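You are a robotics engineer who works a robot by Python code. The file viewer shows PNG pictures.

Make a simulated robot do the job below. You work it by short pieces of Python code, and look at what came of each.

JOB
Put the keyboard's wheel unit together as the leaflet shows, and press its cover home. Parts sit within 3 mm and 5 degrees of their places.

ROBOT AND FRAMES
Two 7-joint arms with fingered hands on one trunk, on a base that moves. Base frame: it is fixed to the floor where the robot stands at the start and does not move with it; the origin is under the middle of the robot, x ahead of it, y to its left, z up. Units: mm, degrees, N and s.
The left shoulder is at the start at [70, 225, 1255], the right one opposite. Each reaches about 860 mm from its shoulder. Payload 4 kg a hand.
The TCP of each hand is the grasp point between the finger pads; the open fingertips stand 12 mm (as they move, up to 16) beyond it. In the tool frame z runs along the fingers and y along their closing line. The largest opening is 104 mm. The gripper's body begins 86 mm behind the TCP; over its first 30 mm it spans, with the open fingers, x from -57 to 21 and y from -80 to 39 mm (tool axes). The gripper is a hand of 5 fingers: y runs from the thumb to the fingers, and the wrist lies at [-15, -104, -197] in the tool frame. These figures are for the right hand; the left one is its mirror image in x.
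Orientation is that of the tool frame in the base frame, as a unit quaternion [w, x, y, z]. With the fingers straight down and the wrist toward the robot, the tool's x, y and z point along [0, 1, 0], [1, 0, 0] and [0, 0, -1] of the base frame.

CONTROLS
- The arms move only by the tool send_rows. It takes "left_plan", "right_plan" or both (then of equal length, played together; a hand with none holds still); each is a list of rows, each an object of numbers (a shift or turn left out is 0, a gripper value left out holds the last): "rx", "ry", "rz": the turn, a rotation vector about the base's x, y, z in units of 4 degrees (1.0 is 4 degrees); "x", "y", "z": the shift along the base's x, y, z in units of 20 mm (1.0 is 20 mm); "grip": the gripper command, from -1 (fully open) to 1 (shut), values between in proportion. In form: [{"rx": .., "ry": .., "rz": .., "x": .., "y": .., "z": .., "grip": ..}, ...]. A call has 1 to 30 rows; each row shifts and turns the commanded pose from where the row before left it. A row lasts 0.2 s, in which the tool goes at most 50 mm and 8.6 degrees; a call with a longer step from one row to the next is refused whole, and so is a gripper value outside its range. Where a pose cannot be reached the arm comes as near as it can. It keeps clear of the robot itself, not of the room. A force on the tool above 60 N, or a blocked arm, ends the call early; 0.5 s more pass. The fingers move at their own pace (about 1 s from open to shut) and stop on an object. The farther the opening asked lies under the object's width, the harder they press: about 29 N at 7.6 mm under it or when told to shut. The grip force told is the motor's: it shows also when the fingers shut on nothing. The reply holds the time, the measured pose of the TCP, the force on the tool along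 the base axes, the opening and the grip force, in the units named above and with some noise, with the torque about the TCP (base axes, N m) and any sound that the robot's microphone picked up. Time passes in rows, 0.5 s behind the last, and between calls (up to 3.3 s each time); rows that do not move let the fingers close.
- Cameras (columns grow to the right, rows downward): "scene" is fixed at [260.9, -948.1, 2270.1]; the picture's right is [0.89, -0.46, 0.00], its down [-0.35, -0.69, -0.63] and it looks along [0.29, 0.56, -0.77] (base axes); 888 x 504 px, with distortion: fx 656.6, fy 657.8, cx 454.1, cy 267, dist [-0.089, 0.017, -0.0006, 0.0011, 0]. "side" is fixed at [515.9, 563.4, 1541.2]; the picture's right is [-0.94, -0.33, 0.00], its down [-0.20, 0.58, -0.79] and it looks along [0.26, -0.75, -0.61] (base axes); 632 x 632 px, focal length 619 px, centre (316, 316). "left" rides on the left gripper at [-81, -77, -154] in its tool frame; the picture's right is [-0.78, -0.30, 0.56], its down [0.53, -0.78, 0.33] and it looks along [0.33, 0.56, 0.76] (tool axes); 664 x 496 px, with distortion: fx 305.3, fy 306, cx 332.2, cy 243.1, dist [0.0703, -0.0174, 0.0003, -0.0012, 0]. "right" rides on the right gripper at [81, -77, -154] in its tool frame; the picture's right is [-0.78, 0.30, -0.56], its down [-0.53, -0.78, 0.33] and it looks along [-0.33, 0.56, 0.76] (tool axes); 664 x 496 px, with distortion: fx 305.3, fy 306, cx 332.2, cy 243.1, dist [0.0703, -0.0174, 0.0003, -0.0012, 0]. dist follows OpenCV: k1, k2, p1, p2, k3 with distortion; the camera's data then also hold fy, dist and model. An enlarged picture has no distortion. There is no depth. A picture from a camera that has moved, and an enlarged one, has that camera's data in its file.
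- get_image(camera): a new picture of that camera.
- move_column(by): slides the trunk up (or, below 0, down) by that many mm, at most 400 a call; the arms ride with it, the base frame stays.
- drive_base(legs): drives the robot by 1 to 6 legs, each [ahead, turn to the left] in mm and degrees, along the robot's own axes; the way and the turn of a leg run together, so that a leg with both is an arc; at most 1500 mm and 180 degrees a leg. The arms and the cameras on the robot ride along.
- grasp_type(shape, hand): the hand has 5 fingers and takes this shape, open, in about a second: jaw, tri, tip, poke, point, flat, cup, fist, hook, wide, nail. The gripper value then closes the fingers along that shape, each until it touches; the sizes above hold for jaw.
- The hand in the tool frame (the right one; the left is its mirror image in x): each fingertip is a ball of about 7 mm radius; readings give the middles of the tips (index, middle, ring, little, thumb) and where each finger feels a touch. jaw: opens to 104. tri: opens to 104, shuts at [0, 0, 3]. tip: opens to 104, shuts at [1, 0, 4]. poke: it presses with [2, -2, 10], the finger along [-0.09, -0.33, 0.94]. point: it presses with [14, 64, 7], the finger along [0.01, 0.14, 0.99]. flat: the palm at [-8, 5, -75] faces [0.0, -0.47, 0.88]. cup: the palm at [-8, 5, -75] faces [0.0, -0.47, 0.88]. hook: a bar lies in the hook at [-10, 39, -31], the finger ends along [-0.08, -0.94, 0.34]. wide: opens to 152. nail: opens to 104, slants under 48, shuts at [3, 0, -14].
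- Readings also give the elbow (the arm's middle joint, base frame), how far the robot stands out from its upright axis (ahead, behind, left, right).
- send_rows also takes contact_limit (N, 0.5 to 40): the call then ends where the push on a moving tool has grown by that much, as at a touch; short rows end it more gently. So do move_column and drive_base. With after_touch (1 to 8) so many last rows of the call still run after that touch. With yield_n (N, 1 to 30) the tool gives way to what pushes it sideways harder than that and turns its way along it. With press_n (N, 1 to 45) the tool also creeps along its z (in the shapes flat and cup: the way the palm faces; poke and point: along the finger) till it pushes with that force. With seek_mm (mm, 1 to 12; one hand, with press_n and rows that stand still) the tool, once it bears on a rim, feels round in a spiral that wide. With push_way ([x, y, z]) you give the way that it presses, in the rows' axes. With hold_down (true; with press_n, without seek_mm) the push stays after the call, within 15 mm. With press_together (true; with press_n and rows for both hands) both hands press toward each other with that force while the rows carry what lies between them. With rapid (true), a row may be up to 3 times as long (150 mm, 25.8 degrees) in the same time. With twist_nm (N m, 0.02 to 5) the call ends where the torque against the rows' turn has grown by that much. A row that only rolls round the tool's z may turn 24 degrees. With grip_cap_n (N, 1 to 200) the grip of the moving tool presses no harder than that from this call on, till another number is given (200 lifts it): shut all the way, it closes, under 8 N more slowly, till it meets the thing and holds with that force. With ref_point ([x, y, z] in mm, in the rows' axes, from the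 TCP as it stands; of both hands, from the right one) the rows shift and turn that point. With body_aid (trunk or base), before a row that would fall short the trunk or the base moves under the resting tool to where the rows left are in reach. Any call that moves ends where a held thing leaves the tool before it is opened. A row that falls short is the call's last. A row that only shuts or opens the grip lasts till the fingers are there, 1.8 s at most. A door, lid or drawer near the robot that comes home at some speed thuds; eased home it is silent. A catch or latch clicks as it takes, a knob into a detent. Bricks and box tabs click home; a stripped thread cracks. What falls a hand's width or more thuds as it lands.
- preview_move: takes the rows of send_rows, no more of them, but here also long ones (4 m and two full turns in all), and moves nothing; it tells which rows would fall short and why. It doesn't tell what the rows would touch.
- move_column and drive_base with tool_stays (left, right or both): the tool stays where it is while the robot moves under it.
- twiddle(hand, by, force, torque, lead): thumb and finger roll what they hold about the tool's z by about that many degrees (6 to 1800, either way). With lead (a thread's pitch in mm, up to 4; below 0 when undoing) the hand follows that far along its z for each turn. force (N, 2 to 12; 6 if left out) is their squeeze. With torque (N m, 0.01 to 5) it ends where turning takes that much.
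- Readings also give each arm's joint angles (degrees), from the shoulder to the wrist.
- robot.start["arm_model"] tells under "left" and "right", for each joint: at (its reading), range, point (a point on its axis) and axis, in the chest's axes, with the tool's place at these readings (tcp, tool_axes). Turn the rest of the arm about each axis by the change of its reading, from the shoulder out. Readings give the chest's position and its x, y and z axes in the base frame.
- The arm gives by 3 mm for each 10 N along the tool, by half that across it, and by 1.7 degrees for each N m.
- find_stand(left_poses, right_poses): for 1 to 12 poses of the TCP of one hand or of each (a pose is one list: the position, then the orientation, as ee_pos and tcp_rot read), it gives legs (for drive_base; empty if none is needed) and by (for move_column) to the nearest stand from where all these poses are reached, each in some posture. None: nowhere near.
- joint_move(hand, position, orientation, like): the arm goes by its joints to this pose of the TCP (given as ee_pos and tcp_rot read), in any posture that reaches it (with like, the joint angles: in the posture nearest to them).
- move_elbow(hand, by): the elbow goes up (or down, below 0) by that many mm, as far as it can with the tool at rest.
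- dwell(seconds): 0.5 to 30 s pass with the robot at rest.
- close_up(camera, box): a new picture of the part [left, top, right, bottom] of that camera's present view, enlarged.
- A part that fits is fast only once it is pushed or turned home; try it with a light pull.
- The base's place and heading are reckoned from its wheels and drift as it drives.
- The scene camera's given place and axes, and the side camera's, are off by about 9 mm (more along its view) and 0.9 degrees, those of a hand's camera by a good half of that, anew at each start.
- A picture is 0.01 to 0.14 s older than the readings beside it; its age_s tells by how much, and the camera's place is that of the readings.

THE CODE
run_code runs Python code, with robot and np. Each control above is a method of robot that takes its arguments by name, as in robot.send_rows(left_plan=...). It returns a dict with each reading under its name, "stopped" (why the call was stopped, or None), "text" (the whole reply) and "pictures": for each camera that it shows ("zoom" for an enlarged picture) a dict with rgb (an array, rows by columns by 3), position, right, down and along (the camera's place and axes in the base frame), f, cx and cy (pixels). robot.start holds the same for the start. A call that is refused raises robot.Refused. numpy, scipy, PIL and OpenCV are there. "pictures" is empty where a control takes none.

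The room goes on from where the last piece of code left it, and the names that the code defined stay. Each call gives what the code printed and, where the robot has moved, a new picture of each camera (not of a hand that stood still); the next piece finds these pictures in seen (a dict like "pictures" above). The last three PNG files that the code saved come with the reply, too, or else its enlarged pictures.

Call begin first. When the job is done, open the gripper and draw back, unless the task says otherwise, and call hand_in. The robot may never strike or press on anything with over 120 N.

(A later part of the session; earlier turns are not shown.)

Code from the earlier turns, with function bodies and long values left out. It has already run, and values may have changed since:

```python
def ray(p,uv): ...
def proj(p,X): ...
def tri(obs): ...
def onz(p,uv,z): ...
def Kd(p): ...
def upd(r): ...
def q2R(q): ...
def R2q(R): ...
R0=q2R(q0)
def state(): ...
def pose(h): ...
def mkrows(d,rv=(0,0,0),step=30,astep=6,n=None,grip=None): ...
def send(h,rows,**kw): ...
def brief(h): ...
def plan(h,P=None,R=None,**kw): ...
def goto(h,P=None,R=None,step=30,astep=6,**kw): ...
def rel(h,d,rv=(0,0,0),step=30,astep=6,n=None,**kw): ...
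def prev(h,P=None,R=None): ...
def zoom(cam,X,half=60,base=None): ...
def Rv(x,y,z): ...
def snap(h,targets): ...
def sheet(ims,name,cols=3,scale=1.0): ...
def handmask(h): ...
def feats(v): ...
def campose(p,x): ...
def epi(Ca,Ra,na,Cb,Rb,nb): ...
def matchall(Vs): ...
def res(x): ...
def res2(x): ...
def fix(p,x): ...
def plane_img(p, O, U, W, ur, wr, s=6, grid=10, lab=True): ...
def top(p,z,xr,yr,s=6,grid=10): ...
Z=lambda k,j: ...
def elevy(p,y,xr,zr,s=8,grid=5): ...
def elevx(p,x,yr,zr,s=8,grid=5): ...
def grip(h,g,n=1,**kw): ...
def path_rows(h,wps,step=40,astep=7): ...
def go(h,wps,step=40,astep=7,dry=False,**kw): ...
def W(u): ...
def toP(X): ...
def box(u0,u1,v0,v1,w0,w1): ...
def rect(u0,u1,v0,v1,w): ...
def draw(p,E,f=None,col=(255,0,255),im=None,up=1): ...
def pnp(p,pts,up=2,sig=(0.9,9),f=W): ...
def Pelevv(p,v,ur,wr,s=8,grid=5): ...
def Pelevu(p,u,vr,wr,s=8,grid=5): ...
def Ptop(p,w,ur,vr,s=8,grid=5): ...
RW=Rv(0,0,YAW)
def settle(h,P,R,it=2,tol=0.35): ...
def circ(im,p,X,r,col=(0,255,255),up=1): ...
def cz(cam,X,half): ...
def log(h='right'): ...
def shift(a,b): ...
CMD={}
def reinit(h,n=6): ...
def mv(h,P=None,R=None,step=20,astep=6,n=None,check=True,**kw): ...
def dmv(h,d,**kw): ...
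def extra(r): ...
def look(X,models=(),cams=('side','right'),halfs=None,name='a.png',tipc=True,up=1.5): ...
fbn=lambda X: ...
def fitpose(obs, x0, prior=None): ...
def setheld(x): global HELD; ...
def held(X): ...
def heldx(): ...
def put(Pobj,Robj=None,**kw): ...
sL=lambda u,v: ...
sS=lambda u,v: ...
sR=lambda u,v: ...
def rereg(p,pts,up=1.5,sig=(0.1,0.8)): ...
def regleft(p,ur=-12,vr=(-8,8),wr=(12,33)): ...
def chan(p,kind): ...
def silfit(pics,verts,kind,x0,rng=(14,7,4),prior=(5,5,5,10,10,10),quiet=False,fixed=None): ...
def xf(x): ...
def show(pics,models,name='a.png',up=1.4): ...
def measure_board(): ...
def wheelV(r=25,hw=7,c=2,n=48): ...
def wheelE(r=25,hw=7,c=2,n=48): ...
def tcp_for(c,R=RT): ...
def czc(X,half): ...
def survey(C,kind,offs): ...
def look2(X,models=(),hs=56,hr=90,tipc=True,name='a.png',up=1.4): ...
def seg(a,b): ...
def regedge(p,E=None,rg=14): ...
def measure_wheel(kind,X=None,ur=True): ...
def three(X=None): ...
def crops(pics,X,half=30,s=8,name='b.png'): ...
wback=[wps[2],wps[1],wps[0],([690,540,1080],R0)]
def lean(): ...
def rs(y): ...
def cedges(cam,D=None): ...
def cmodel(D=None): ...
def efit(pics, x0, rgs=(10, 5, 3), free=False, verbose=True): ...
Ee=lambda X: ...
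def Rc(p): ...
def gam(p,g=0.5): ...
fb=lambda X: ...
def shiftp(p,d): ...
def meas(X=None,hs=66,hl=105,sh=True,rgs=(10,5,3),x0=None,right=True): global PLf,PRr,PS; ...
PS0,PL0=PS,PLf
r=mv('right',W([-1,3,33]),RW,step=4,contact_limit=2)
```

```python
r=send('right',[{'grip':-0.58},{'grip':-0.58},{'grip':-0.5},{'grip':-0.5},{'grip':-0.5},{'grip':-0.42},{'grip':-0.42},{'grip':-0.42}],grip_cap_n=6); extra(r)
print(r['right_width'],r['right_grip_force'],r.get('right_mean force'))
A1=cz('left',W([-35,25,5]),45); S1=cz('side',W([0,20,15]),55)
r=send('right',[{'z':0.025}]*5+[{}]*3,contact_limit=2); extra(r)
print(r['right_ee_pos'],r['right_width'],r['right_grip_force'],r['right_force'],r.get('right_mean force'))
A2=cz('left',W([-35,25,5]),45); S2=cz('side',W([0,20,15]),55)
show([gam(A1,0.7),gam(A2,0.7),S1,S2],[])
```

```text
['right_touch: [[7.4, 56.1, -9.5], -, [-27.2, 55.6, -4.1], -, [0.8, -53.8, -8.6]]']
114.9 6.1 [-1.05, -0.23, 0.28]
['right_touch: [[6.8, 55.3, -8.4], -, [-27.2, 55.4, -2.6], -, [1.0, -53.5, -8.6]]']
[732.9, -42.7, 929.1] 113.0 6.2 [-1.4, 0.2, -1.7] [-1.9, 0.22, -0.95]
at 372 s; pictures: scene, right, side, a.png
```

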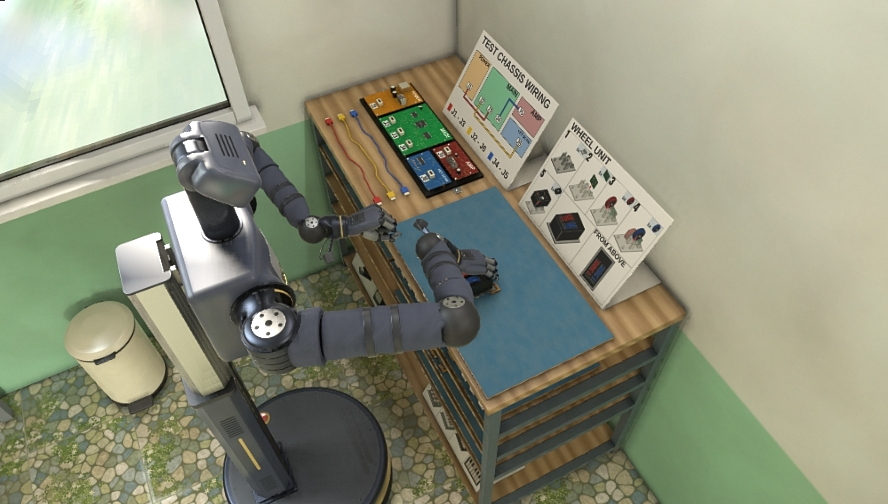

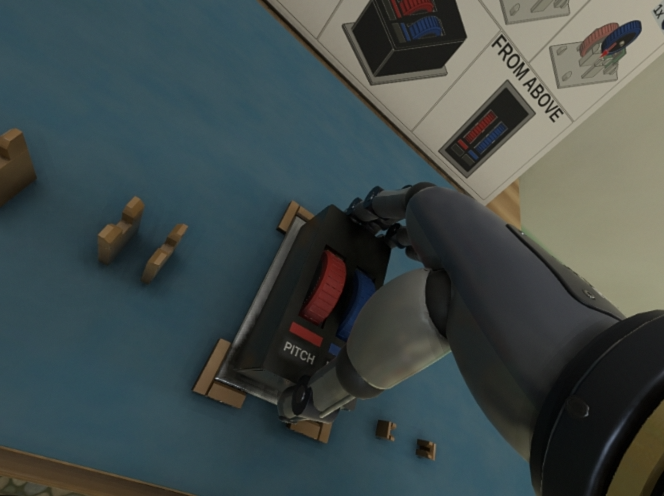

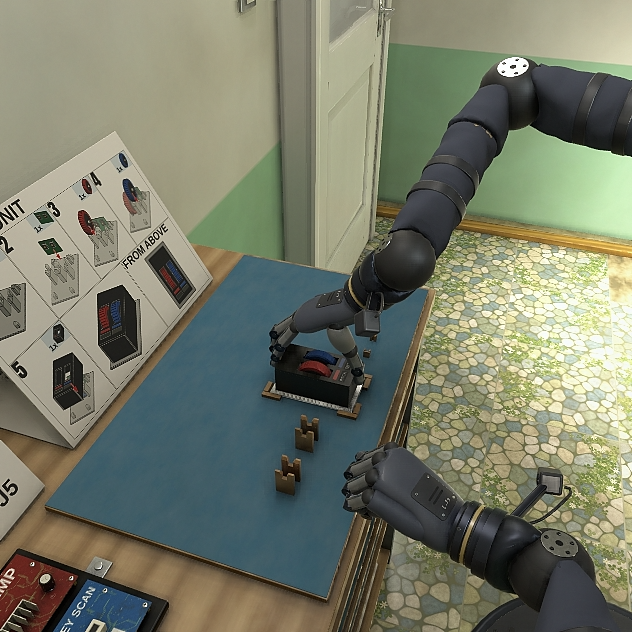

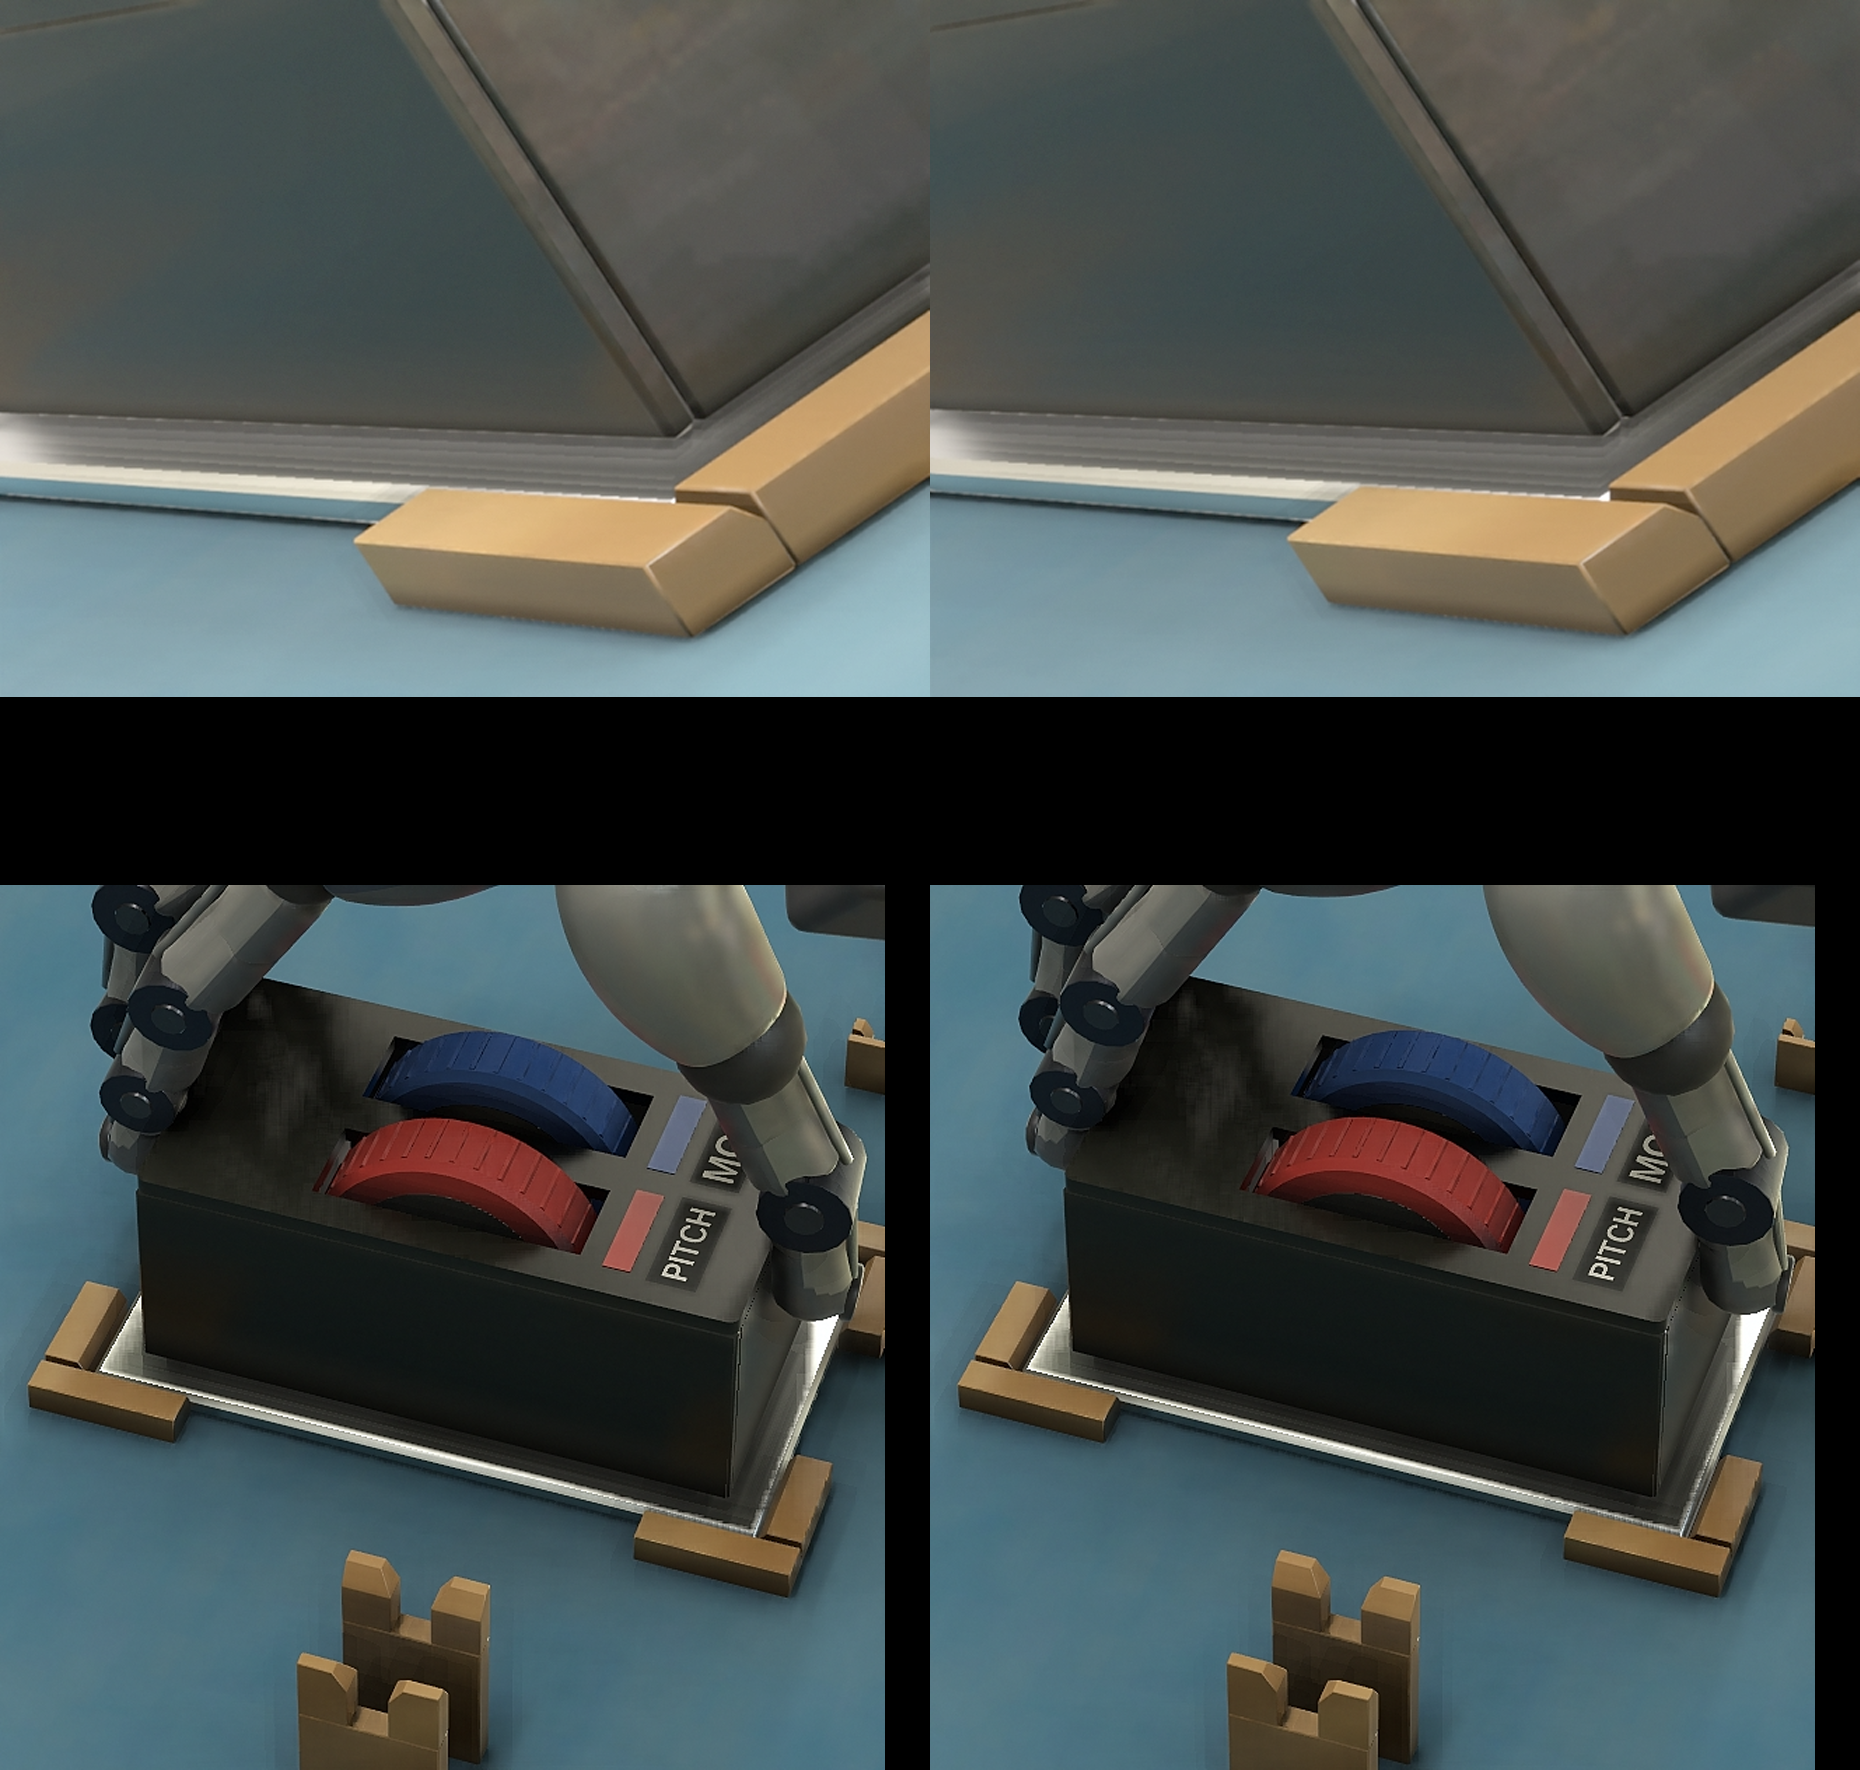

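```python
r=send('right',[{'z':-0.04}]*2+[{}],contact_limit=2); extra(r); print(r['right_force'])
r=send('right',[{'grip':-0.55},{'grip':-0.7},{'grip':-0.7},{'grip':-0.7},{'grip':-0.7}]); extra(r); print(r['right_width'],r['right_force'])
CMD['right']=[CMD['right'][0]+[0,0,0.9],RW]
r=mv('right',W([-1,3,75]),RW,step=5,contact_limit=2.5); extra(r)
r=mv('right',W([0,0,120]),RW,step=15); extra(r)
x=meas(x0=np.r_[W([0,0,44]),0,0,1.1],rgs=(5,3),sh=False)
A3=cz('left',W([-35,25,5]),45)
lf=robot.close_up(camera='side',box=[0,125,220,450])['pictures']['zoom']
show([PS,gam(PLf,0.7),gam(PRr,0.7),lf],[])
```

```text
STOPPED: stopped in row 3 (right hand): the force on the tool changed by as much as was asked; the commanded pose now lies on the row's line, as far along as the tool got
['right_touch: [[7.2, 54.6, -8.9], [-11.0, 54.2, 2.2], [-28.1, 54.6, -4.0], -, [0.5, -54.8, -9.1]]']
[-1.0, 0.7, 1.6]
[]
130.1 [0.6, 0.2, 0.5]
cmd [731.94 -43.62 969.  ] read-cmd [2.36 0.22 1.  ] [-0.08 -0.24 -0.05] F [-0.8, 0.6, -0.2] w 130.1 gf 0.0
[]
cmd [ 733.   -46.6 1014. ] read-cmd [ 0.9  1.1 -0.4] [-0.08 -0.24 -0.05] F [-0.7, 0.0, -0.7] w 130.1 gf 0.0
[]
reg px [0.04 1.   4.  ] mm [ 0.14 -0.44  1.08]
side [(0.6, 44), (0.7, 16), (-0.1, 33), (-0.2, 15), (0.3, 6), (-0.1, 19), (0.7, 6), (-0.8, 6), (0.3, 6), (-0.6, 19), (-0.4, 6), (-0.9, 6)]
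left [(-0.2, 17), (-1.4, 44), (0.1, 23), (-0.2, 16)]
top [ 0.38  0.03 44.11] bottom [ 0.42 -0.24  0.31] rot [-0.36 -0.06 -0.38] dim [55.6 28.9 43.8]
at 378 s; pictures: scene, right, side, a.png
```

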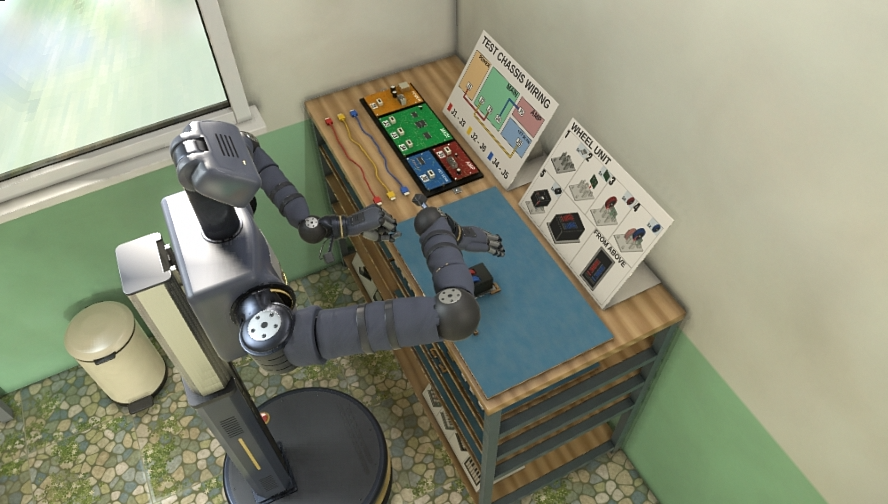

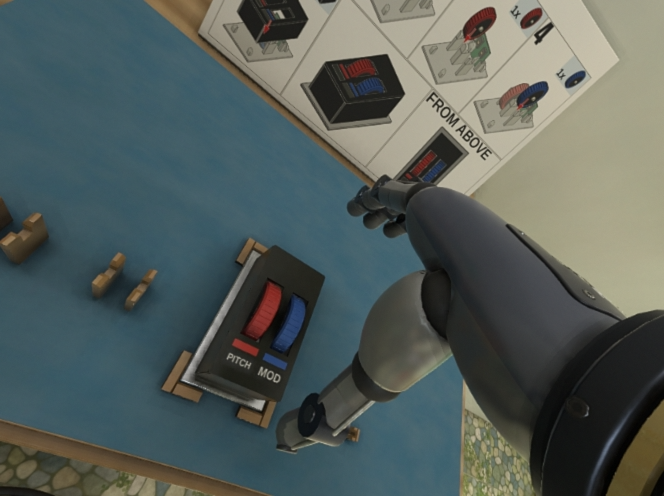

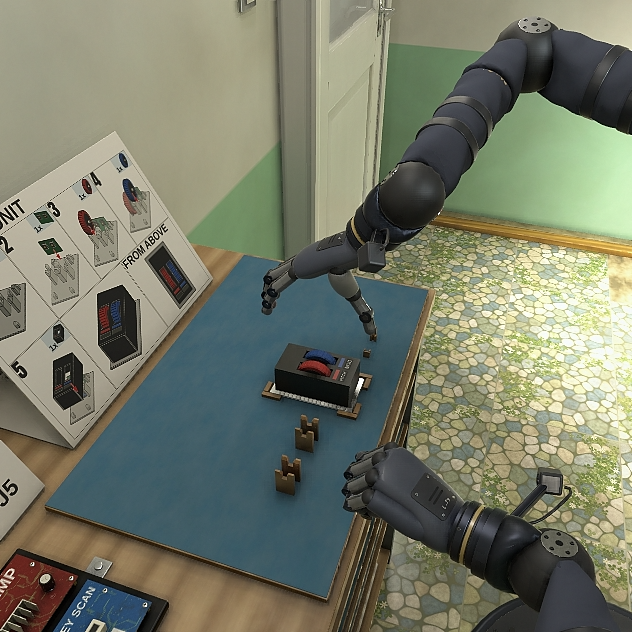

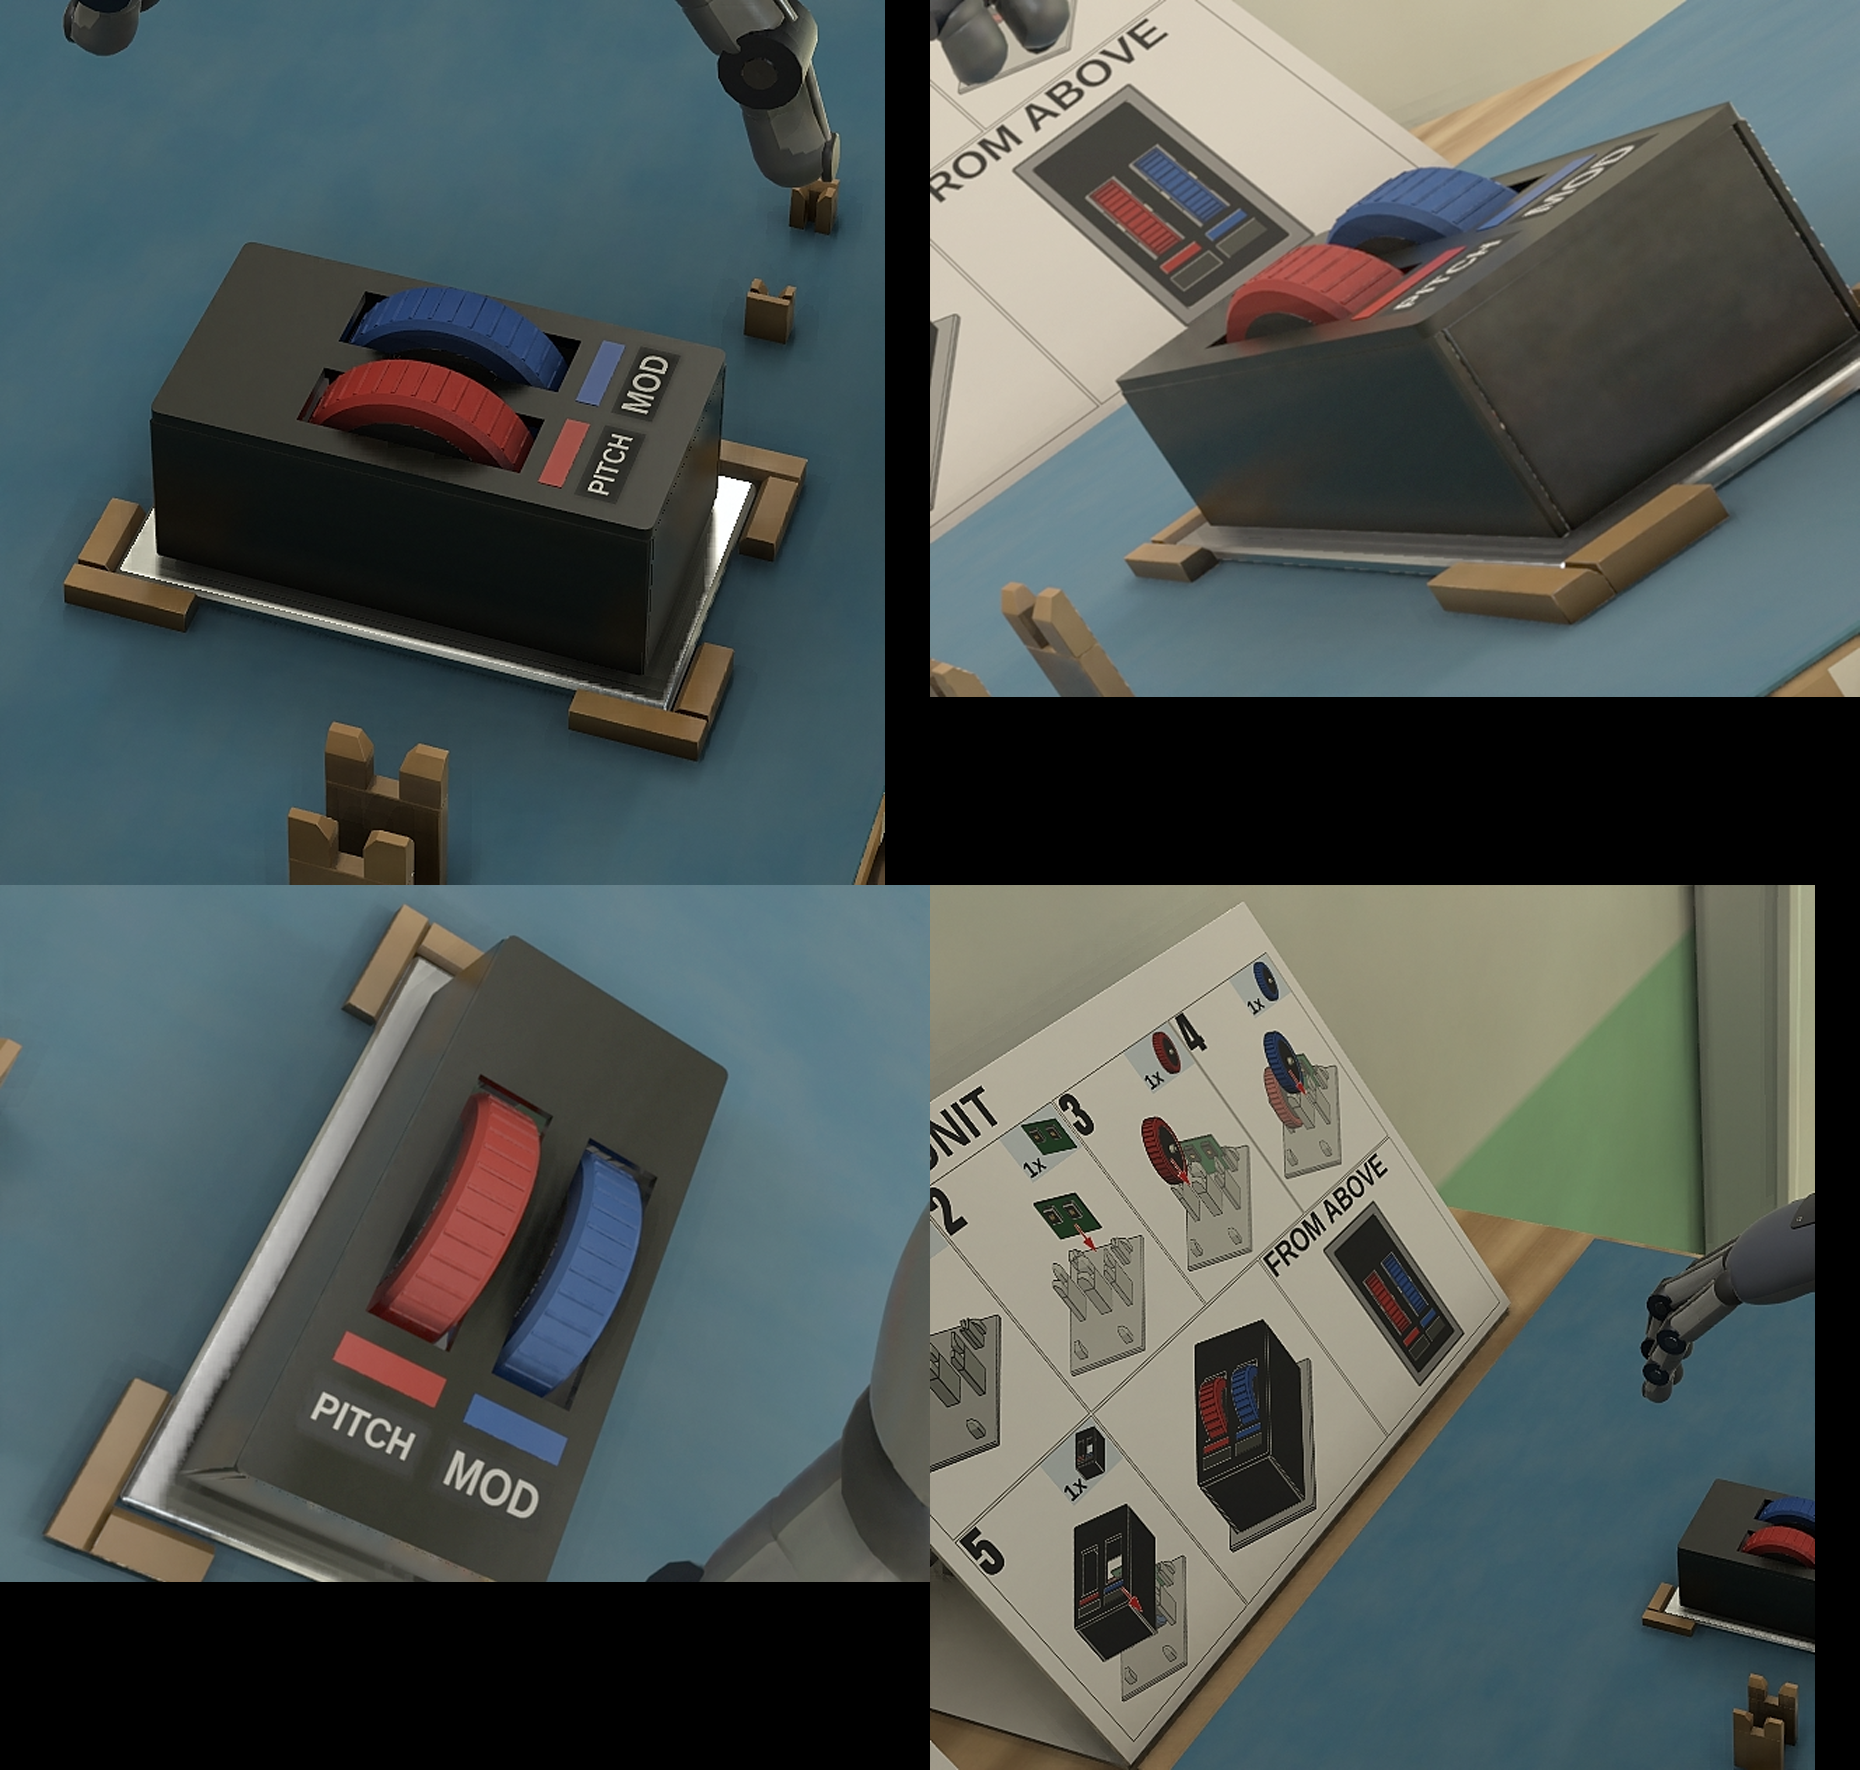

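```python
print([(np.round(np.array(p_,float)).tolist(),np.round((R_*R0.inv()).as_rotvec(degrees=True)).tolist()) for p_,R_ in wback])
r=mv('right',[700,-220,1090],RW,step=25); extra(r)
go('left',wback,dry=True)
```

```text
[([650.0, 190.0, 1000.0], [-5.0, -40.0, -14.0]), ([700.0, 240.0, 1040.0], [-2.0, -25.0, -10.0]), ([700.0, 330.0, 1080.0], [0.0, -10.0, 0.0]), ([690.0, 540.0, 1080.0], [0.0, 0.0, 0.0])]
cmd [ 700. -220. 1090.] read-cmd [ 1.3 -1.   1.7] [ 0.   -0.16 -0.05] F [-0.1, -0.3, 0.0] w 130.1 gf 0.0
[]
every row is in reach
at 380 s; pictures: scene, right, side
```

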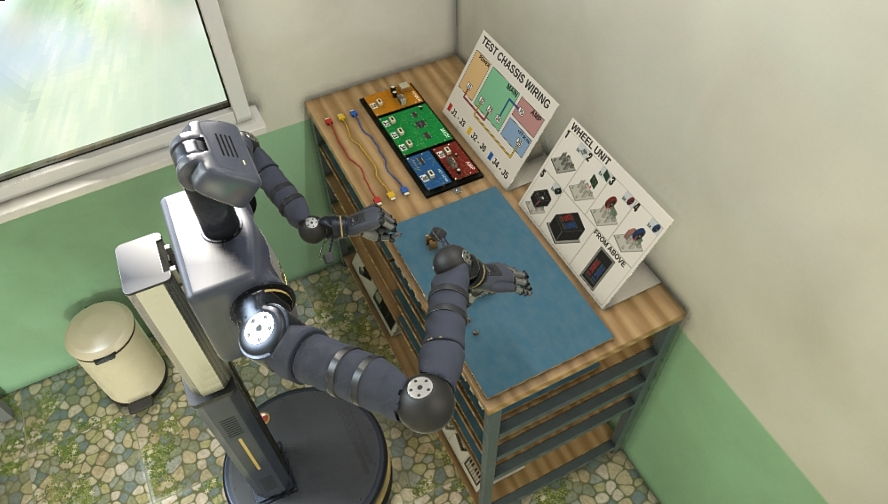

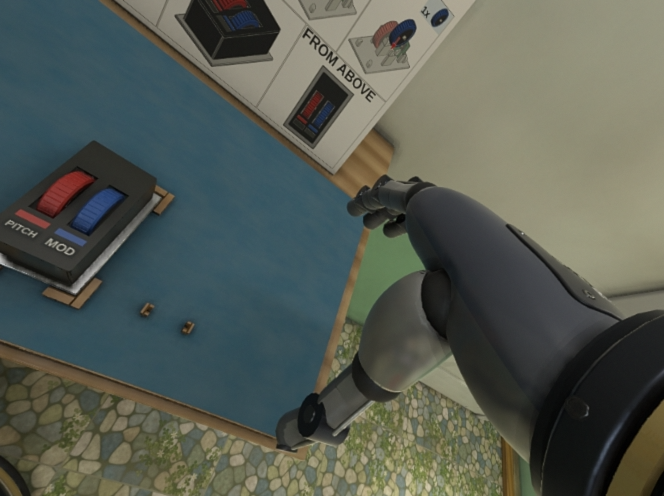

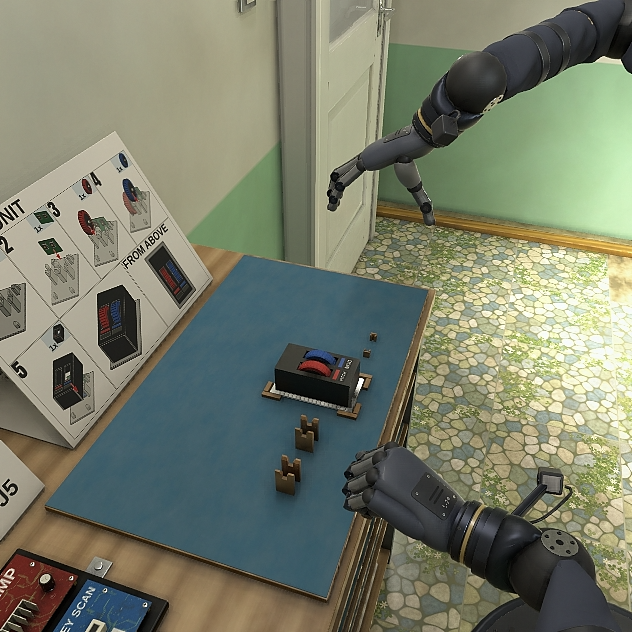

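```python
go('left',wback[:3])
r=upd(robot.grasp_type(shape='jaw',hand='left')); print(r['left_ee_pos'],r['left_width'],r['left_force'],r['right_ee_pos'],r['right_force'])
r=upd(robot.dwell(seconds=1.0))
show([cz('side',W([0,0,25]),60),gam(cz('right',W([0,-10,20]),95),0.7)],[])
```

```text
[699.9, 330.4, 1082.1] 94.4 [-0.3, 0.1, 0.7] [701.1, -220.0, 1091.0] [-0.2, 0.2, 0.2]
at 384 s; pictures: scene, left, side, a.png
```

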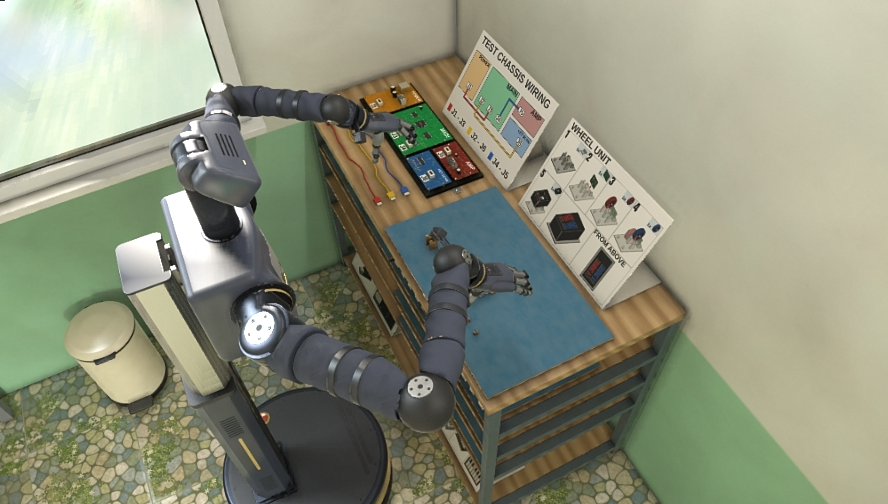

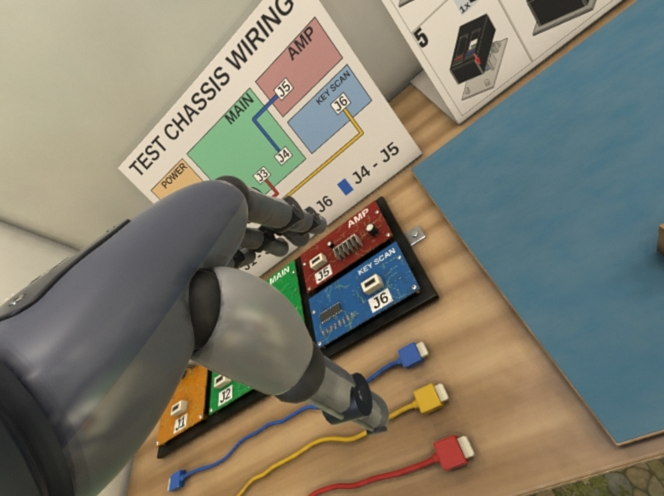

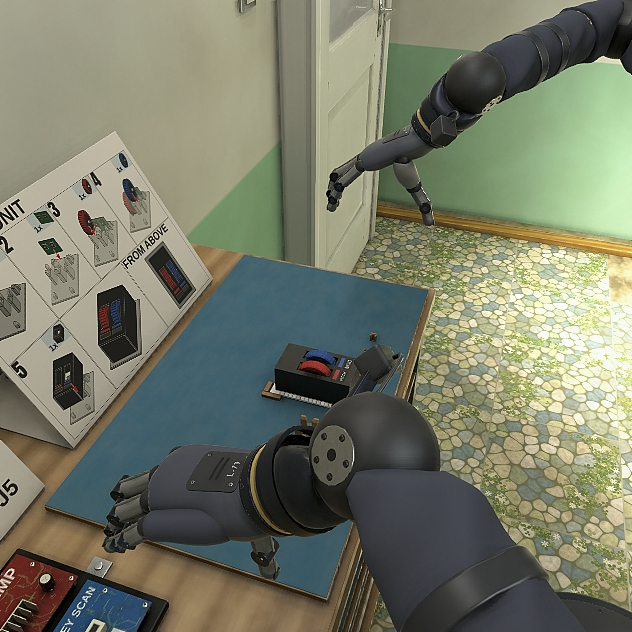

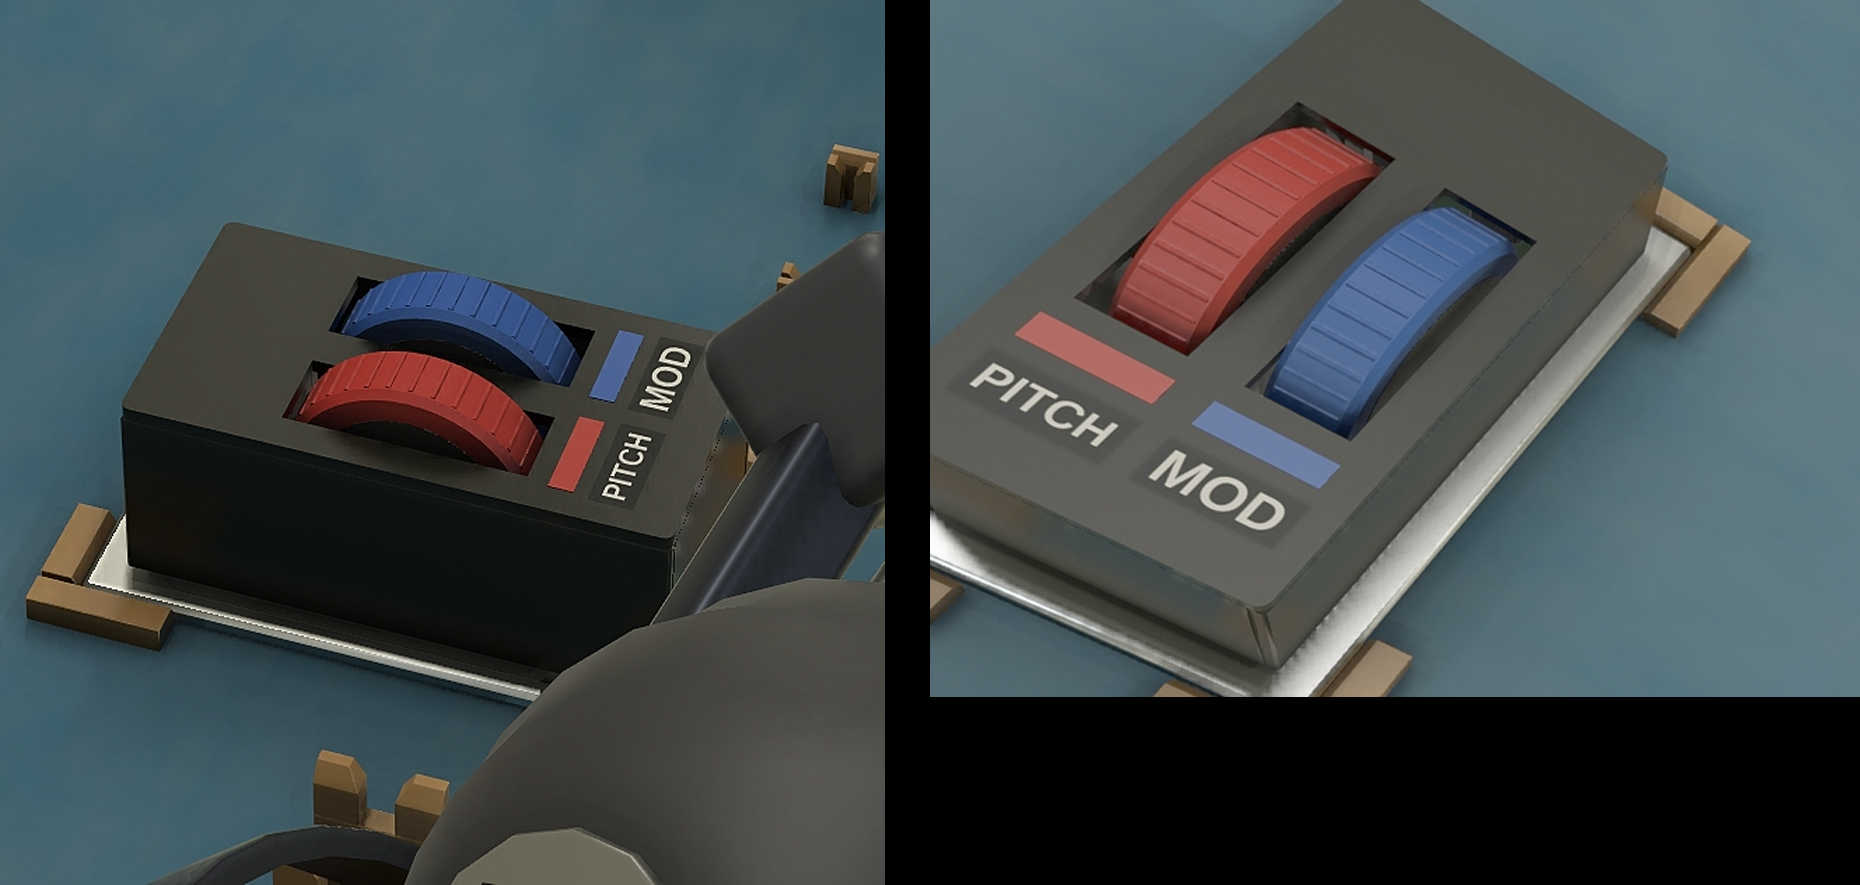

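Request:
hand_in()

```text
Handed in.
```

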